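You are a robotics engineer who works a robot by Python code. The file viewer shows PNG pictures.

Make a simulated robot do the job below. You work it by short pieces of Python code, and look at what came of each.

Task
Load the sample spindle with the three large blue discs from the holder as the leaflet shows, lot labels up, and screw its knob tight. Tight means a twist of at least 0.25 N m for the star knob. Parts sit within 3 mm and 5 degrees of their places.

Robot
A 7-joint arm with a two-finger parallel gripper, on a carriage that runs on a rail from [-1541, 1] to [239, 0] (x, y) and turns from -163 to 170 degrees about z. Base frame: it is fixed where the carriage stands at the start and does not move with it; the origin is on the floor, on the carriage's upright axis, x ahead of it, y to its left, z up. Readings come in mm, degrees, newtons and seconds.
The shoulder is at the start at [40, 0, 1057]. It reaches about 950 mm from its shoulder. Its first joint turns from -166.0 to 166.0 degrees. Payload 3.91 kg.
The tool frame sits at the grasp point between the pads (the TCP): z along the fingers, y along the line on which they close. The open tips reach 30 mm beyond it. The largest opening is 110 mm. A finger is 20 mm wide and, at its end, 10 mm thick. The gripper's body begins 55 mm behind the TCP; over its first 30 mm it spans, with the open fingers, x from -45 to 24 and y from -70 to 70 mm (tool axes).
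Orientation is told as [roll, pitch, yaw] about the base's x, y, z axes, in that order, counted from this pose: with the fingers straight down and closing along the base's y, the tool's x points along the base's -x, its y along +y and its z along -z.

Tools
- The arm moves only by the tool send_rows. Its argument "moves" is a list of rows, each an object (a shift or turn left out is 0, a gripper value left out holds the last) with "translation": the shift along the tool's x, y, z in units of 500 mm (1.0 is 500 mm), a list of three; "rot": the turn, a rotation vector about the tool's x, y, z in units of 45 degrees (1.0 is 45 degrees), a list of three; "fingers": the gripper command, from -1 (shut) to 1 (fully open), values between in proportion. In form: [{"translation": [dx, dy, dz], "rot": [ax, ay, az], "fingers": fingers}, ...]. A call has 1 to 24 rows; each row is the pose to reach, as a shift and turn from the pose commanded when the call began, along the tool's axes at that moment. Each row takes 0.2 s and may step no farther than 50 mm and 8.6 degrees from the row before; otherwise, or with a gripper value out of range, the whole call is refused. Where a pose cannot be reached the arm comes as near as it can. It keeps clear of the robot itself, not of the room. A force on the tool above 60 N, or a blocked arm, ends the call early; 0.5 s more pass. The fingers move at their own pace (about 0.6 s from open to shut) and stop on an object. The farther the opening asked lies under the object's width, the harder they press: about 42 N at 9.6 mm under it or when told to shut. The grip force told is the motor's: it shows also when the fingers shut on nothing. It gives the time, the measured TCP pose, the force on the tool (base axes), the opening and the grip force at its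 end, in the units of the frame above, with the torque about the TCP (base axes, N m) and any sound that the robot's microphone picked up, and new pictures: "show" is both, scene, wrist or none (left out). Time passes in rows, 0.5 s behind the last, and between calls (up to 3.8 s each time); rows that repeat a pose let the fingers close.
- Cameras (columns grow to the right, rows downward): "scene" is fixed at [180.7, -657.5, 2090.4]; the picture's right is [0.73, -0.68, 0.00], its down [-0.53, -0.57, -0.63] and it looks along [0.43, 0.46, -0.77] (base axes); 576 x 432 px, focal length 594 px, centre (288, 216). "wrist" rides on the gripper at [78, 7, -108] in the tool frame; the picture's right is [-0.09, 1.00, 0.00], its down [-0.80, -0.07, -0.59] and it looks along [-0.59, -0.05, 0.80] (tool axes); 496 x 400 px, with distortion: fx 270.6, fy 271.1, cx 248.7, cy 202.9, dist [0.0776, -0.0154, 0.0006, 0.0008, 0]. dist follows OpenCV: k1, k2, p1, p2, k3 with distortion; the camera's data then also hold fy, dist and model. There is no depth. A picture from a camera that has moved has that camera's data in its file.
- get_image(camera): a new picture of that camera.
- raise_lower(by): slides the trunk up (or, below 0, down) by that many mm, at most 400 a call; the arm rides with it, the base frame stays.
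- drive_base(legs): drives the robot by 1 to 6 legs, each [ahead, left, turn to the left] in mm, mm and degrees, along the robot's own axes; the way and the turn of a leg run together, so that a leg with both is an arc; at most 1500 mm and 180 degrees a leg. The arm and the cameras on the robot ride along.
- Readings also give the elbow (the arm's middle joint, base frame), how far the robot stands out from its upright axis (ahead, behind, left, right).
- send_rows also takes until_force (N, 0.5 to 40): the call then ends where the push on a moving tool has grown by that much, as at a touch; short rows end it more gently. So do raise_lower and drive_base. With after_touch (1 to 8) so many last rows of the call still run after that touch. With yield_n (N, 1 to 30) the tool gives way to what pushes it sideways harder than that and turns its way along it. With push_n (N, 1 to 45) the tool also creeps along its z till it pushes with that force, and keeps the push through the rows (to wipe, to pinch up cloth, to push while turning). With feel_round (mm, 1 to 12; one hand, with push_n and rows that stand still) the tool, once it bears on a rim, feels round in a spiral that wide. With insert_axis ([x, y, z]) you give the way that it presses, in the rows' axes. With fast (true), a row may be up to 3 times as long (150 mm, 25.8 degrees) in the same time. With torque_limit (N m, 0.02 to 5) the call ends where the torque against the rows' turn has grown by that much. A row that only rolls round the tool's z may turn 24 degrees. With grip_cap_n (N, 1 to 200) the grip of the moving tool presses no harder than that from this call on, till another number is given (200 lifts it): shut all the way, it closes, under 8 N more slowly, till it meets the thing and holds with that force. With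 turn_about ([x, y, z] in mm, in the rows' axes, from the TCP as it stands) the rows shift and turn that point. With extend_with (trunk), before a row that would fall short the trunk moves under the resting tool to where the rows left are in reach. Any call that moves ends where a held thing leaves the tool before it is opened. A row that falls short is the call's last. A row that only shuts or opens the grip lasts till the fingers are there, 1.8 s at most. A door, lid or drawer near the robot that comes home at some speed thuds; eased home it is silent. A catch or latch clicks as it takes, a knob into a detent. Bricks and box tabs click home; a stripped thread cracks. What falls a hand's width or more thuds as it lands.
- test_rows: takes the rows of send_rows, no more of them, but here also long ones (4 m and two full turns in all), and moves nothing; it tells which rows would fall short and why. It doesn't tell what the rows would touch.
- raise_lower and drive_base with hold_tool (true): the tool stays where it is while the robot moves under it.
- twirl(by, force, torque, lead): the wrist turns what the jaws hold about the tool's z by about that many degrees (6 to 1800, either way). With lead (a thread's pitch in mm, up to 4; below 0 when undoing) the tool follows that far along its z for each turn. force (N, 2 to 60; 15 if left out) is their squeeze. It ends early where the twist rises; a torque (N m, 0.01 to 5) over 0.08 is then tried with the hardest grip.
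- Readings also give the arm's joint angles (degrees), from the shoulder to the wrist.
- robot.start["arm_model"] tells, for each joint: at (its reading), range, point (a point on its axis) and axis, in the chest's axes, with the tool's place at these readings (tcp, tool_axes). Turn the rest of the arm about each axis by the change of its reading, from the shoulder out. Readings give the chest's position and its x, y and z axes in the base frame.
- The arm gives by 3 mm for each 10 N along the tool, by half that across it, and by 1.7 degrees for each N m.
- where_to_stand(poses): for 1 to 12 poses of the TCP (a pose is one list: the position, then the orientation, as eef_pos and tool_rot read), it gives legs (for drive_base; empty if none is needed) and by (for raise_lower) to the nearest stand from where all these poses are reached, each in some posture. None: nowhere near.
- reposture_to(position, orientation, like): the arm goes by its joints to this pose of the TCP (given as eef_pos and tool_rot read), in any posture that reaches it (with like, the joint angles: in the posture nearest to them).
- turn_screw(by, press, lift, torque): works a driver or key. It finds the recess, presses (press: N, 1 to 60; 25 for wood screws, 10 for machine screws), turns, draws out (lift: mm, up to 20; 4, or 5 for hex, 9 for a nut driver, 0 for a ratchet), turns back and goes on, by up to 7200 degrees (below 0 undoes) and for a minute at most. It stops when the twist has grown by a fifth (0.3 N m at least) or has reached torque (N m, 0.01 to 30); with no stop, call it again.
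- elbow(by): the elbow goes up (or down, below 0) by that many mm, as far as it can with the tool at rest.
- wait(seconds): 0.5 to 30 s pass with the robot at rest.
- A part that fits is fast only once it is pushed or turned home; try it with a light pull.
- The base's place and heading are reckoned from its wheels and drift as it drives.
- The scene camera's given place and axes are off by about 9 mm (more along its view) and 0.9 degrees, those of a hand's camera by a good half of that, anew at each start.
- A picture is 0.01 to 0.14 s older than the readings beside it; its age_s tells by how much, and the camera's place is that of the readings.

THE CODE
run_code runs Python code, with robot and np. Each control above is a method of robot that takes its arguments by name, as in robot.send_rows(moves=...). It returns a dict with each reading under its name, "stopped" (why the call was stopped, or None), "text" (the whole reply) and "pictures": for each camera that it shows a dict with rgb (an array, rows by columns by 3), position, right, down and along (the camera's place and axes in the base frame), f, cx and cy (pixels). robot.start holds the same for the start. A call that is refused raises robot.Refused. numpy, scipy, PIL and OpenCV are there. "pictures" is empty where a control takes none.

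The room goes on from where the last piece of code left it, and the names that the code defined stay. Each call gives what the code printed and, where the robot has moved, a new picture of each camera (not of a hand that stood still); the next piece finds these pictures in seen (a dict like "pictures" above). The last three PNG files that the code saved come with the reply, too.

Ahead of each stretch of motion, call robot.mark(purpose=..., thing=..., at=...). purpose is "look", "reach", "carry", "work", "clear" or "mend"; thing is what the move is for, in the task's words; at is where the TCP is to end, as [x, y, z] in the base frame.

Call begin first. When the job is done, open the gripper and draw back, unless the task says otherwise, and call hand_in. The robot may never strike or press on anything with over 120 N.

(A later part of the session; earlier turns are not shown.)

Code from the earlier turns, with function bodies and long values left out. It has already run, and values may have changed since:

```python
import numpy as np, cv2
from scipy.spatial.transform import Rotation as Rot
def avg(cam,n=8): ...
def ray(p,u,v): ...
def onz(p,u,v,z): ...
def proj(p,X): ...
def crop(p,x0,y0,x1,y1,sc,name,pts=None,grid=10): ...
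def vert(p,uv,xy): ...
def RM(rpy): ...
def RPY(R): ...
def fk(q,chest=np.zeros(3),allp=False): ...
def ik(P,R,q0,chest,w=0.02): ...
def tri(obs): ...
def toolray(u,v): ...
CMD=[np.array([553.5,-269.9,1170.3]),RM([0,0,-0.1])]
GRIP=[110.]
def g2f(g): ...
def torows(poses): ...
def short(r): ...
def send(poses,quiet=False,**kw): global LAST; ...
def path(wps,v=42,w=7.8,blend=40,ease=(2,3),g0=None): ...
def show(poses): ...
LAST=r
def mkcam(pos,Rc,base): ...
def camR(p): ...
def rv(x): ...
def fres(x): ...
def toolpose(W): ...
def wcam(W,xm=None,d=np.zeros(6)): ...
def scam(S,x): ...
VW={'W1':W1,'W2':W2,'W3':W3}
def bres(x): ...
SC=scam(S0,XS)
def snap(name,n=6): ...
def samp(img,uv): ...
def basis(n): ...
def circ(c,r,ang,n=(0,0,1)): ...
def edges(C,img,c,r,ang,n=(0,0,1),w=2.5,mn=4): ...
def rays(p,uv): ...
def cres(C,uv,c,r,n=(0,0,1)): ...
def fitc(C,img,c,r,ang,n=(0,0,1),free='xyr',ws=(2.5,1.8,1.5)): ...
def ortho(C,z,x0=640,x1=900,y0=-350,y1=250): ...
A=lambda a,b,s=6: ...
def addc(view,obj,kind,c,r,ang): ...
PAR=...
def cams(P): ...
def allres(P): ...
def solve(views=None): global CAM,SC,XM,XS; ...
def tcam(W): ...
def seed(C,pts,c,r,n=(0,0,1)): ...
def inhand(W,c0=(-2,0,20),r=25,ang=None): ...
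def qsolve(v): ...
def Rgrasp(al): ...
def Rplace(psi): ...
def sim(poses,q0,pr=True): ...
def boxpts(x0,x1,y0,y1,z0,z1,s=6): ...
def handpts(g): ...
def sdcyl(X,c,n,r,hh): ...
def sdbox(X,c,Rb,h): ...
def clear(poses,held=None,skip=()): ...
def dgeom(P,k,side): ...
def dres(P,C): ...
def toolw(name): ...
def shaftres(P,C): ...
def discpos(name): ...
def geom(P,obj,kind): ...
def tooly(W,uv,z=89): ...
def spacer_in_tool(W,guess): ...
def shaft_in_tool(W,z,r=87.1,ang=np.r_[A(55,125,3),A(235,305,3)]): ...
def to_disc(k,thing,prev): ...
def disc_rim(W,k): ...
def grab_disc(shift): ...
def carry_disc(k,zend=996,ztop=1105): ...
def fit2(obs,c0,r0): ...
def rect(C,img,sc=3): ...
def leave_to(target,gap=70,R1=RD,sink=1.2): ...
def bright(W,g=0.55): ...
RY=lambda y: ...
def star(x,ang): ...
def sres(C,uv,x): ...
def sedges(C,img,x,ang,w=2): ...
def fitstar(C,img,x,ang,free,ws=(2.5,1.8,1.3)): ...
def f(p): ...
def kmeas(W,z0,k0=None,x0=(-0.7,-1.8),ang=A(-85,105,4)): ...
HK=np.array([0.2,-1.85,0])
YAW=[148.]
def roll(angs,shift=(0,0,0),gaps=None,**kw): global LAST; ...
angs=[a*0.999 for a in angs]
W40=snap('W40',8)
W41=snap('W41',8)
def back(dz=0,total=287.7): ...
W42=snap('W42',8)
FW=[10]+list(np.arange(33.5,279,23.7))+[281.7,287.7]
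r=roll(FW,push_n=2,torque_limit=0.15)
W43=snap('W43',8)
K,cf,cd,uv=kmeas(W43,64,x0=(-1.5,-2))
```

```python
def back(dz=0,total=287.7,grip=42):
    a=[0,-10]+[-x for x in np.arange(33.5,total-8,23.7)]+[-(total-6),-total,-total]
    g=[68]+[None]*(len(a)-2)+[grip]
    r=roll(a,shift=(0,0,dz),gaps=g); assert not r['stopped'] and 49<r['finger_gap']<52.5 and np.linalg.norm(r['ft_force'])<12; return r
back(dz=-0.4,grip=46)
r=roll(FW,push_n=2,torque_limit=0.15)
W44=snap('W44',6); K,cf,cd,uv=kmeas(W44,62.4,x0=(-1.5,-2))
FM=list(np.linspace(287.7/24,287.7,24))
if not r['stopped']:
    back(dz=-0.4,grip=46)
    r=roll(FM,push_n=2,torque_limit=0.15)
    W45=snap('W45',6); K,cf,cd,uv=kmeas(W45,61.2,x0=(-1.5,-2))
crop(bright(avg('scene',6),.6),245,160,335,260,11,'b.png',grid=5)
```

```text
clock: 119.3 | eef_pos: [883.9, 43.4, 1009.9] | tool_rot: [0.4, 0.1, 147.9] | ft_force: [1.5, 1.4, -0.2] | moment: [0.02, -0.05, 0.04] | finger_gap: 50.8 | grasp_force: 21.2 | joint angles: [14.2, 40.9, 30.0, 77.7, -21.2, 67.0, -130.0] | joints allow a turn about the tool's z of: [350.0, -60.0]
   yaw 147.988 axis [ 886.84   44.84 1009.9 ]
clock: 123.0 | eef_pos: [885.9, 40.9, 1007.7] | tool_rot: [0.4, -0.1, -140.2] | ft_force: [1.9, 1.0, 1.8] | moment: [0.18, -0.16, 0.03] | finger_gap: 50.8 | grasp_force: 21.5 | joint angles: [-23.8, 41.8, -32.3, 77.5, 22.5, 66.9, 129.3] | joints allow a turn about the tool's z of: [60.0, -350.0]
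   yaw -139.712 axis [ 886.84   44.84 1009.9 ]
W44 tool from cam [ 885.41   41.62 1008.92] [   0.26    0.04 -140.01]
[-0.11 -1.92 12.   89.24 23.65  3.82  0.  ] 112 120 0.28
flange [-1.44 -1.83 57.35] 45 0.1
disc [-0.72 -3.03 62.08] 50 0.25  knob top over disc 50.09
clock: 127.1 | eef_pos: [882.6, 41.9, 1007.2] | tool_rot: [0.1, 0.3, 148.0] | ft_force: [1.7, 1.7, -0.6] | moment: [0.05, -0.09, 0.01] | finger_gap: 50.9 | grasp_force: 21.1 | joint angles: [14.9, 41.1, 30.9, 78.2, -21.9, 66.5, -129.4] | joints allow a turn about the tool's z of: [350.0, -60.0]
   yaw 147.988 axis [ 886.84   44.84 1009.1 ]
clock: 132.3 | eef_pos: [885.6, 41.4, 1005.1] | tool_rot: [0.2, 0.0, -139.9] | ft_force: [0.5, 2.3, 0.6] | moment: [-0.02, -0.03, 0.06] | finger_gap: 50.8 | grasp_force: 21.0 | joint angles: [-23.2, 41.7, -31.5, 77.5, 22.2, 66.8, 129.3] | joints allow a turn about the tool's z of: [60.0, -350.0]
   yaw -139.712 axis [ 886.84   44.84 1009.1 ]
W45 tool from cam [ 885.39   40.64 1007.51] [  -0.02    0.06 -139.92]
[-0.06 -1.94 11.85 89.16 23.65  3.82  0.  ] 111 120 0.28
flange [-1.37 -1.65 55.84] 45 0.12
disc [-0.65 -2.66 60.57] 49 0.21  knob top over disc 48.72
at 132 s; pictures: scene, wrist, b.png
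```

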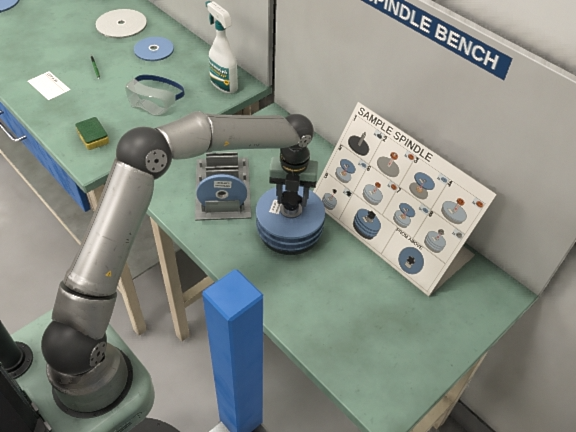

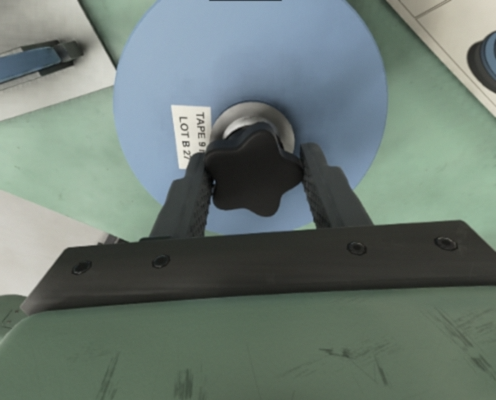

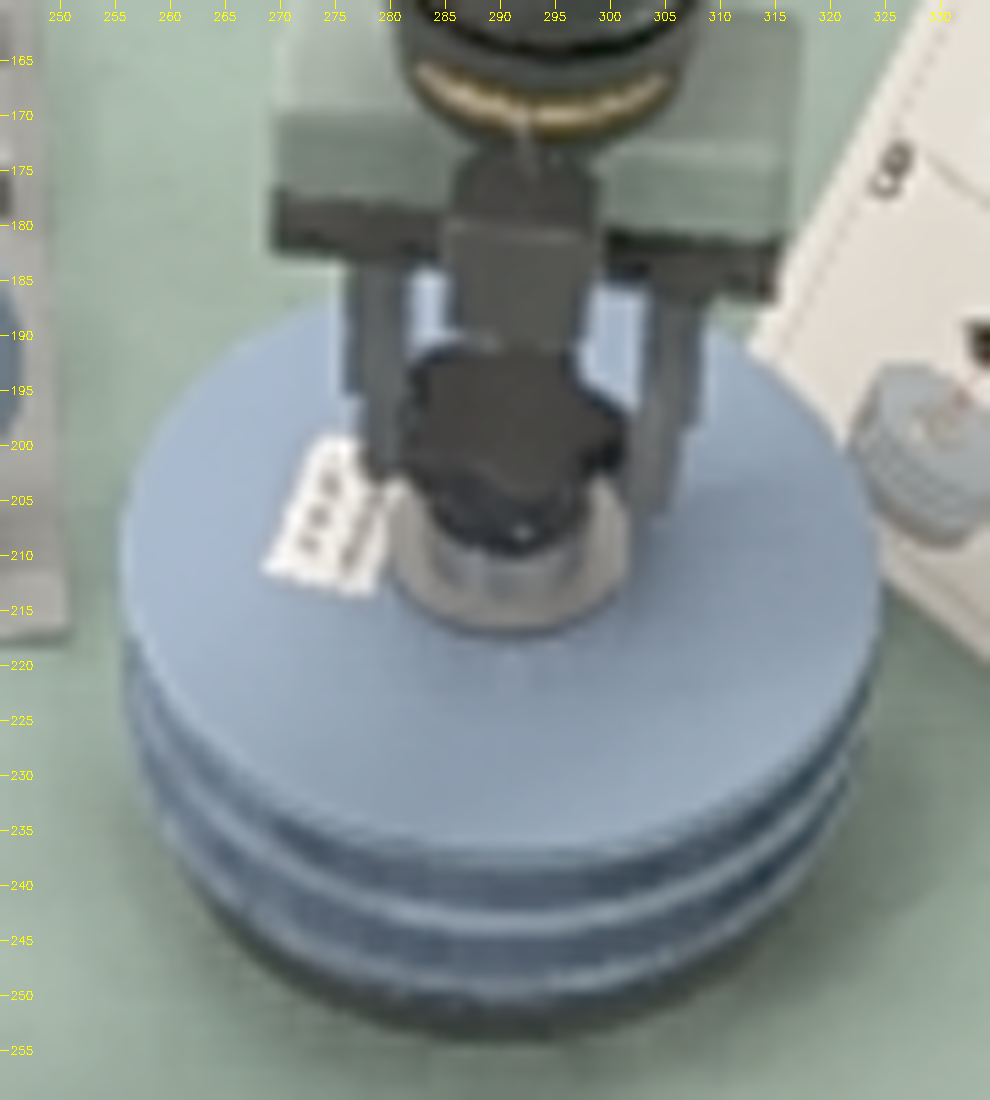

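```python
z=60.6
for i in range(2):
    back(dz=-0.4,grip=46)
    r=roll(FM,push_n=2,torque_limit=0.15); z-=1.4
    Wk=snap('W%d'%(46+i),6); K,cf,cd,uv=kmeas(Wk,z,x0=(-1,-2))
    if r['stopped']: break
crop(bright(Wk,.7),100,0,410,250,4,'a.png',pts=uv); crop(bright(Wk['S'],.6),245,160,335,260,11,'b.png',grid=5)
```

```text
clock: 136.4 | eef_pos: [882.3, 42.8, 1006.0] | tool_rot: [0.0, 0.3, 147.8] | ft_force: [2.3, 0.9, 0.0] | moment: [0.02, -0.02, 0.06] | finger_gap: 50.9 | grasp_force: 22.0 | joint angles: [15.2, 41.3, 31.5, 78.2, -22.4, 66.4, -129.1] | joints allow a turn about the tool's z of: [350.0, -60.0]
   yaw 147.988 axis [ 886.84   44.84 1006.5 ]
clock: 141.7 | eef_pos: [886.6, 40.9, 1003.9] | tool_rot: [0.0, -0.1, -139.7] | ft_force: [1.5, 1.2, 1.1] | moment: [0.21, -0.13, 0.16] | finger_gap: 50.8 | grasp_force: 21.2 | joint angles: [-23.0, 41.8, -31.0, 77.4, 21.9, 66.8, 129.3] | joints allow a turn about the tool's z of: [60.0, -350.0]
   yaw -139.712 axis [ 886.84   44.84 1006.5 ]
W46 tool from cam [ 886.73   41.06 1006.23] [   0.03   -0.1  -139.64]
[-0.46 -1.95 11.93 89.45 23.65  3.82  0.  ] 112 120 0.28
flange [-1.7  -1.58 54.39] 46 0.14
disc [-1.08 -2.55 59.38] 50 0.19  knob top over disc 47.45
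clock: 145.8 | eef_pos: [883.1, 42.3, 1004.4] | tool_rot: [0.2, 0.4, 148.0] | ft_force: [1.2, 1.8, 0.4] | moment: [-0.01, -0.09, 0.05] | finger_gap: 50.9 | grasp_force: 20.8 | joint angles: [15.3, 41.5, 31.8, 78.2, -22.8, 66.6, -129.1] | joints allow a turn about the tool's z of: [350.0, -60.0]
   yaw 147.988 axis [ 886.84   44.84 1005.3 ]
clock: 146.7 | eef_pos: [882.8, 42.6, 1004.4] | tool_rot: [0.3, 0.2, 138.8] | ft_force: [0.1, 1.5, 0.2] | moment: [-0.03, 0.1, -0.08] | finger_gap: 50.8 | grasp_force: 21.6 | joint angles: [14.1, 41.1, 29.8, 78.2, -21.3, 66.3, -120.8] | joints allow a turn about the tool's z of: [340.0, -70.0] | stopped in row 3: the torque grew by the amount asked; the commanded pose is now the measured one
   yaw 139.10000000000002 axis [ 886.84   44.84 1005.3 ]
W47 tool from cam [ 882.62   42.55 1005.94] [  0.32   0.24 138.84]
[ 0.02 -1.86 11.85 89.1  23.65  3.82  0.  ] 109 120 0.29
flange [-0.47 -1.6  54.03] 43 0.2
disc [-2.55 -2.46 60.15] 41 0.27  knob top over disc 48.31
at 147 s; pictures: scene, wrist, a.png, b.png
```

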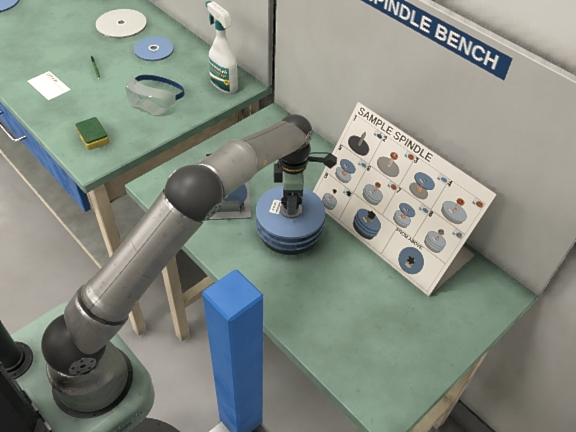

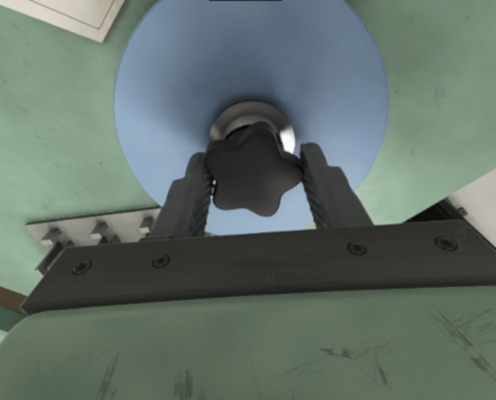

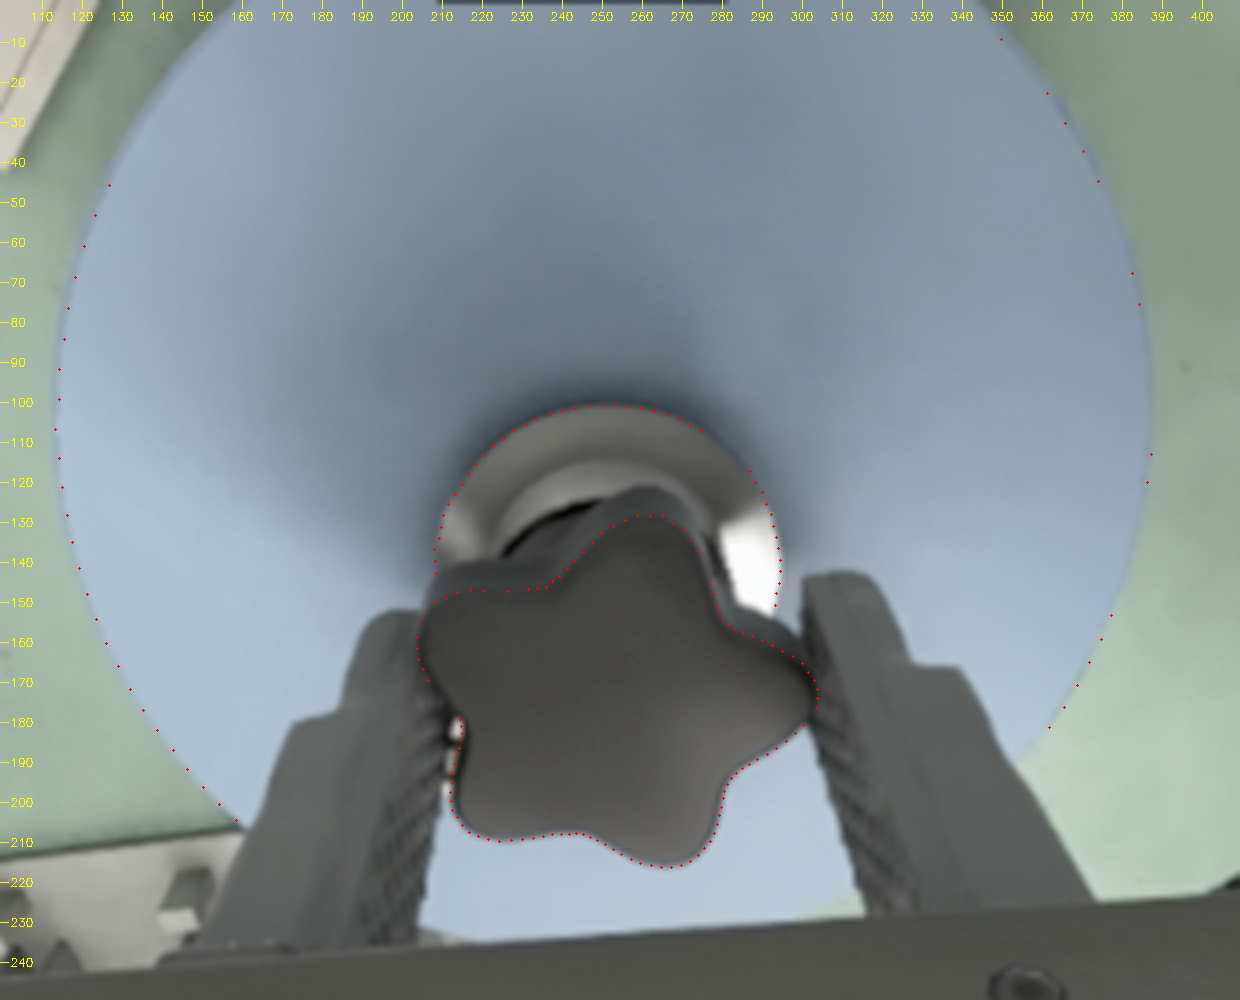

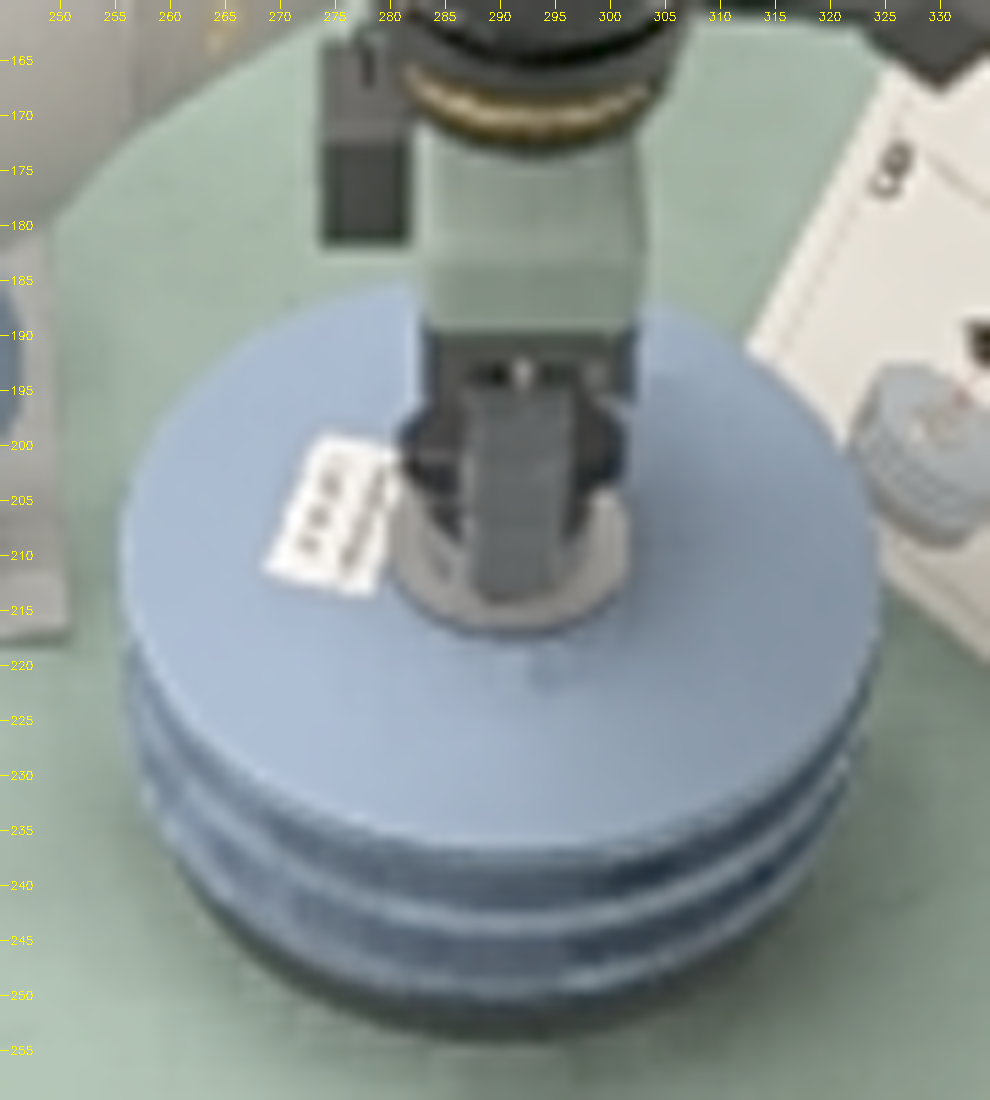

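```python
def label_angle(S):
    im=S['rgb'][195:218,264:284].astype(float); w=np.clip(im[...,0]-190,0,None); yy,xx=np.mgrid[195:218,264:284]
    X=onz(SC,(w*xx).sum()/w.sum(),(w*yy).sum()/w.sum(),946.5)[:2]-[886.5,42.3]; return np.degrees(np.arctan2(X[1],X[0]))
a=[0]+list(np.arange(2.5,40.1,2.5))
r=roll(a,gaps=[38]+[None]*(len(a)-1),torque_limit=0.48)
W48=snap('W48',6); K,cf,cd,uv=kmeas(W48,59.5,x0=(-1,-2))
print([round(label_angle(VW[k]['S']),1) for k in ('W36','W38','W47','W48')])
crop(bright(W48['S'],.6),245,160,335,260,11,'b.png',grid=5)
```

```text
clock: 151.0 | eef_pos: [881.6, 42.7, 1005.1] | tool_rot: [0.2, 0.3, 123.5] | ft_force: [2.0, 0.9, 0.4] | moment: [-0.31, 0.65, -0.14] | finger_gap: 50.3 | grasp_force: 41.1 | joint angles: [12.2, 40.4, 26.5, 78.3, -18.8, 65.7, -107.0] | joints allow a turn about the tool's z of: [320.0, -80.0] | stopped in row 8: the torque grew by the amount asked; the commanded pose is now the measured one
   yaw 123.8 axis [ 886.84   44.84 1005.4 ]
W48 tool from cam [ 883.29   41.7  1005.15] [  0.18   0.39 123.51]
[ 0.03 -1.88 11.86 89.04 23.65  3.82  0.  ] 111 120 0.28
flange [-0.4  -1.65 54.4 ] 41 0.2
disc [-1.23 -2.13 60.11] 38 0.26  knob top over disc 48.24
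[np.float64(122.6), np.float64(122.7), np.float64(123.9), np.float64(124.0)]
at 151 s; pictures: scene, wrist, b.png
```

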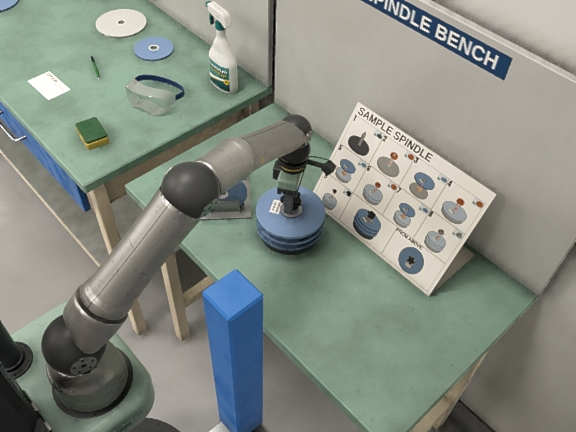

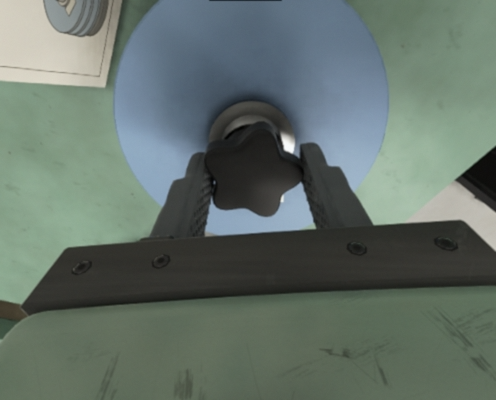

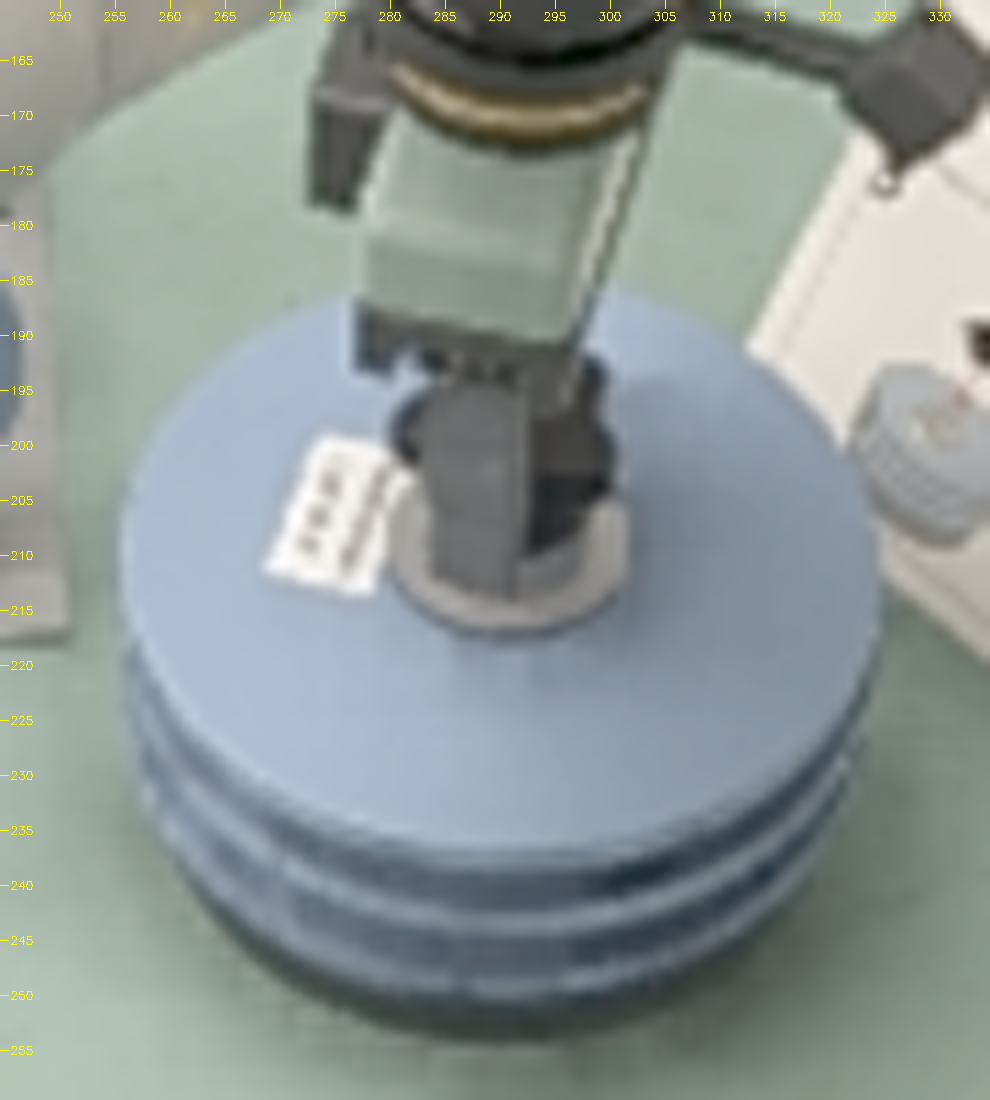

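```python
R=RM(LAST['tool_rot']); tl=R.T@np.array([-0.19,0.39,0])
rows=[{'translation':[0,0,0],'rot':(Rot.from_matrix(rv(tl)@rv([0,0,a])).as_rotvec(degrees=True)/45).tolist()} for a in (1.5,3,4.5,6,6,6)]
r=robot.send_rows(moves=rows,turn_about=[0.2,-1.85,20],torque_limit=0.75); LAST=r; print(r['text'])
W49=snap('W49',6); K,cf,cd,uv=kmeas(W49,59.5,x0=(-1,-2)); print(label_angle(W49['S']))
```

```text
clock: 153.5
eef_pos: [881.5, 43.1, 1005.1]
tool_rot: [0.3, 0.3, 118.7]
ft_force: [-0.3, -1.1, 2.2]
mean force: [-0.17, 0.01, 0.49]
moment: [0.07, 0.55, 0.54]
finger_gap: 50.3
grasp_force: 40.9
joint angles: [11.4, 40.3, 25.4, 78.1, -18.1, 65.8, -102.6]
elbow: [552.8, -37.6, 1327.2]
joints allow a turn about the tool's z of: [320.0, -90.0]
trunk travel left (down, up): [-503.0, 87.0]
robot x, y, heading: [244.0, -2.5, -0.1]
stands out: [702.0, 1993.0, 243.0, 209.0]
chest position: [241.5, -1.0, 1057.9]
chest axes: [[1.0, -0.0019, 0.0001], [0.0019, 1.0, 0.0001], [-0.0001, -0.0001, 1.0]]
W49 tool from cam [ 884.17   43.86 1005.19] [  0.31   0.35 118.62]
[ 0.27 -1.86 11.86 88.49 23.65  3.82  0.  ] 114 120 0.28
flange [-0.31 -1.85 54.79] 39 0.19
disc [-0.98 -2.39 60.05] 45 0.21  knob top over disc 48.19
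123.99375539358623
at 154 s; pictures: scene, wrist
```

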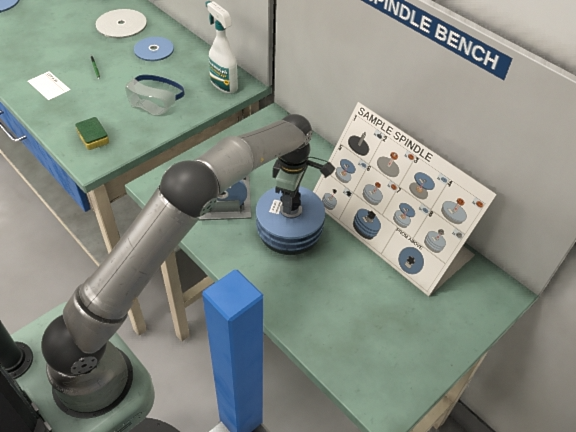

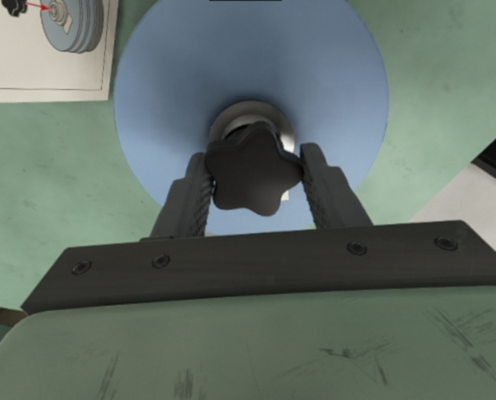

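```python
CMD[0]=np.array(LAST['eef_pos']); CMD[1]=RM(LAST['tool_rot']); P0=CMD[0].copy(); R=CMD[1]
robot.mark(purpose="clear",thing="star knob",at=[800,70,1140])
ps=[(P0,R,74)]+path([(P0+[0,0,70],R,80),((800,70,1140),R,100)],v=40,blend=30,g0=74)
r=send(ps)
W50=snap('W50',8); crop(W50['S'],180,140,400,275,7,'a.png'); crop(bright(W50,.8),0,0,496,260,3,'b.png',grid=20); crop(W49,0,0,120,105,8,'c.png')
print(fitc(SC,W50['S']['rgb'],np.r_[PAR['base'],946.5],87.1,A(150,400,4),ws=(1.2,.9))[:2],label_angle(W50['S']))
```

```text
clock: 155.8 | eef_pos: [803.4, 72.5, 1140.3] | tool_rot: [0.6, 0.1, 117.7] | ft_force: [0.2, 0.0, -0.8] | moment: [-0.01, 0.01, -0.01] | finger_gap: 98.5 | grasp_force: 0.0 | joint angles: [12.8, 23.0, 28.9, 83.5, -11.4, 76.9, -100.9] | joints allow a turn about the tool's z of: [290.0, -110.0] | chest position: [241.8, -0.9, 1057.9]
   cmd [ 800.   70. 1140.] err [3.4 2.5 0.3] [ 0.03  0.36 -1.  ] stopped: None
W50 tool from cam [ 804.07   73.03 1142.59] [  0.66   0.18 117.72]
(array([886.31,  42.21, 946.5 ]), np.float64(87.21668531137075)) 122.33031688672155
at 156 s; pictures: scene, wrist, a.png, b.png, c.png
```

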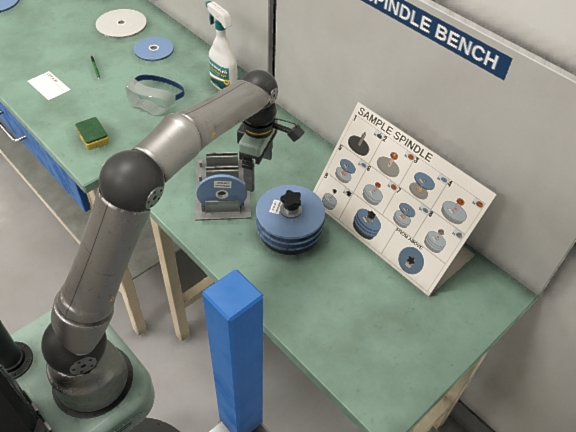

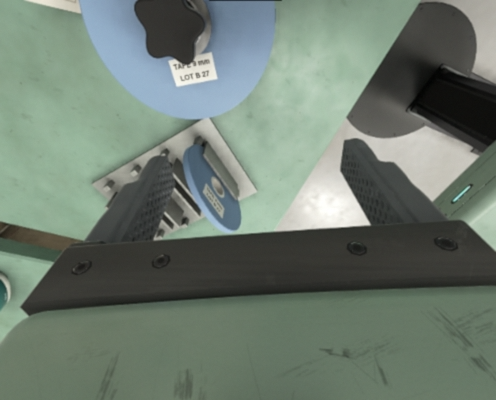

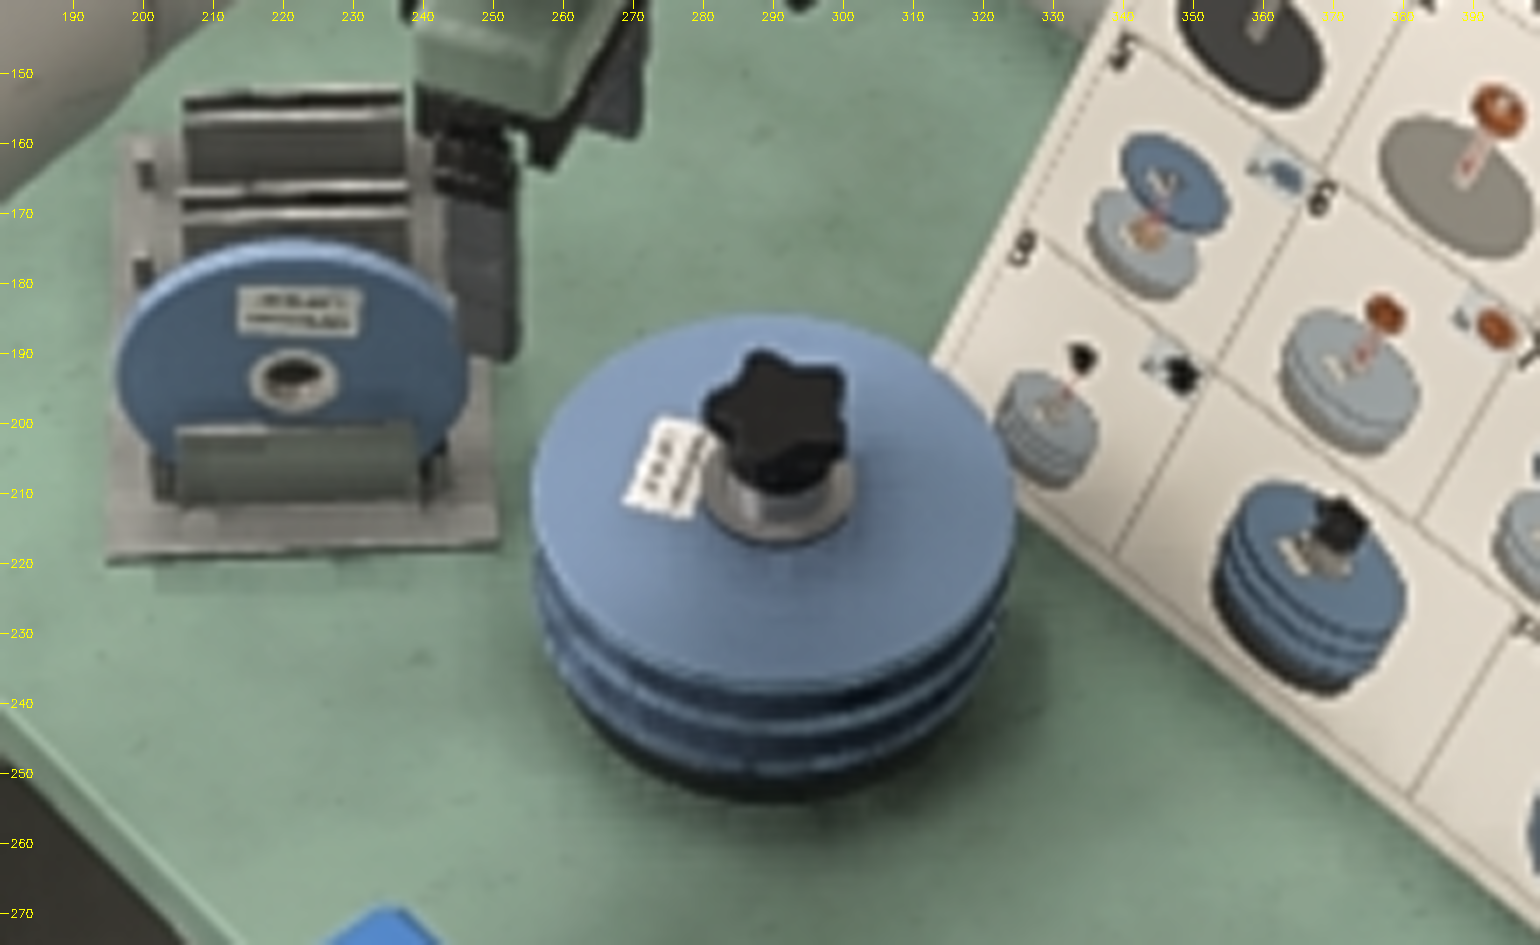

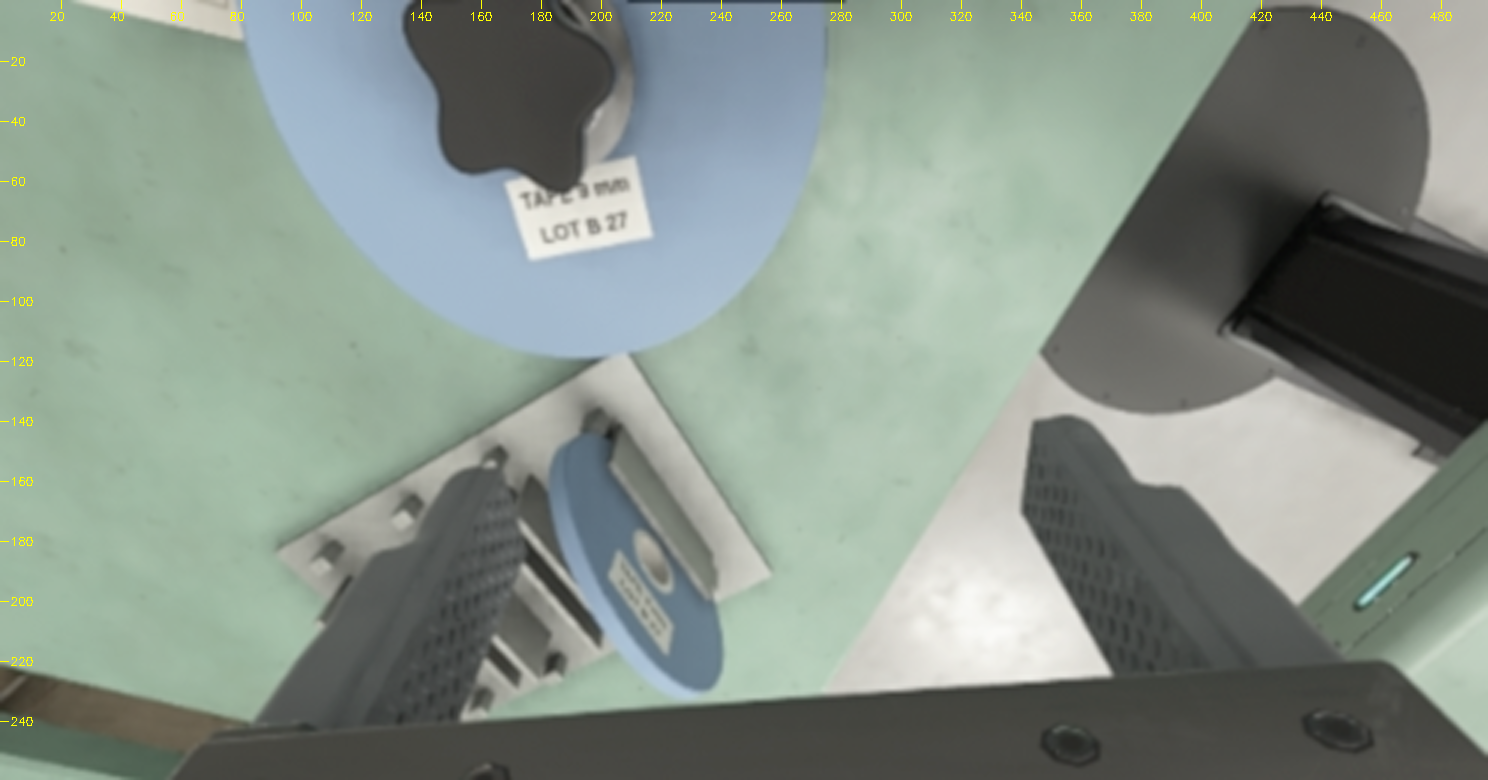

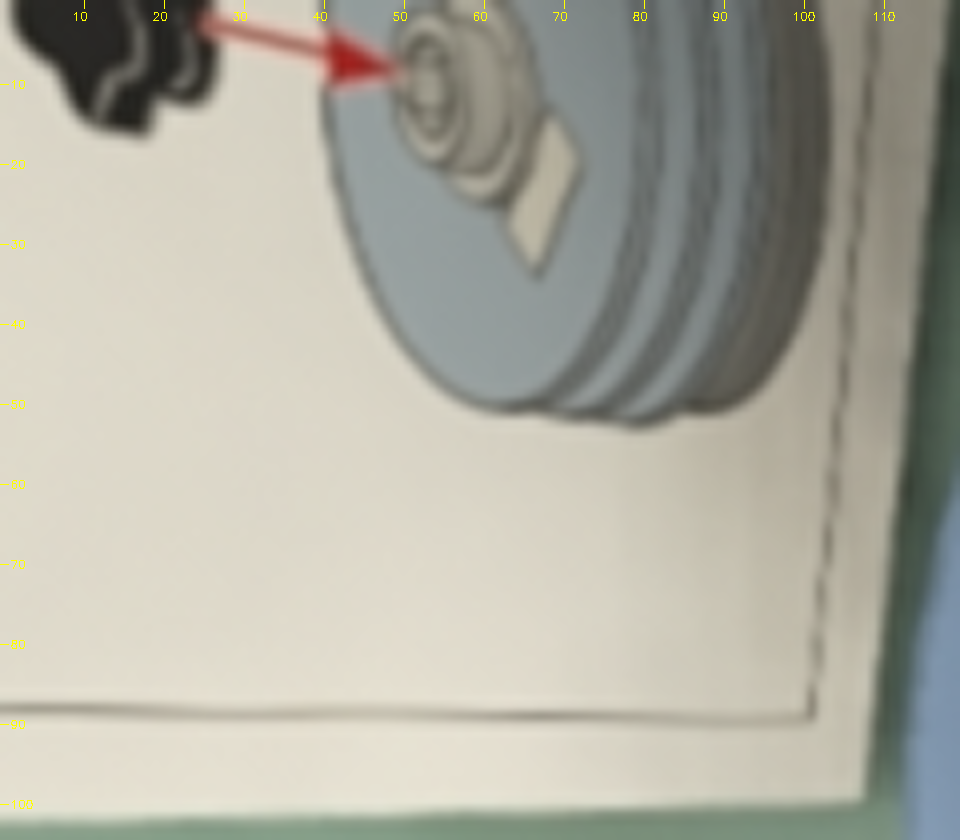

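Request:
hand_in()

```text
Handed in.
```

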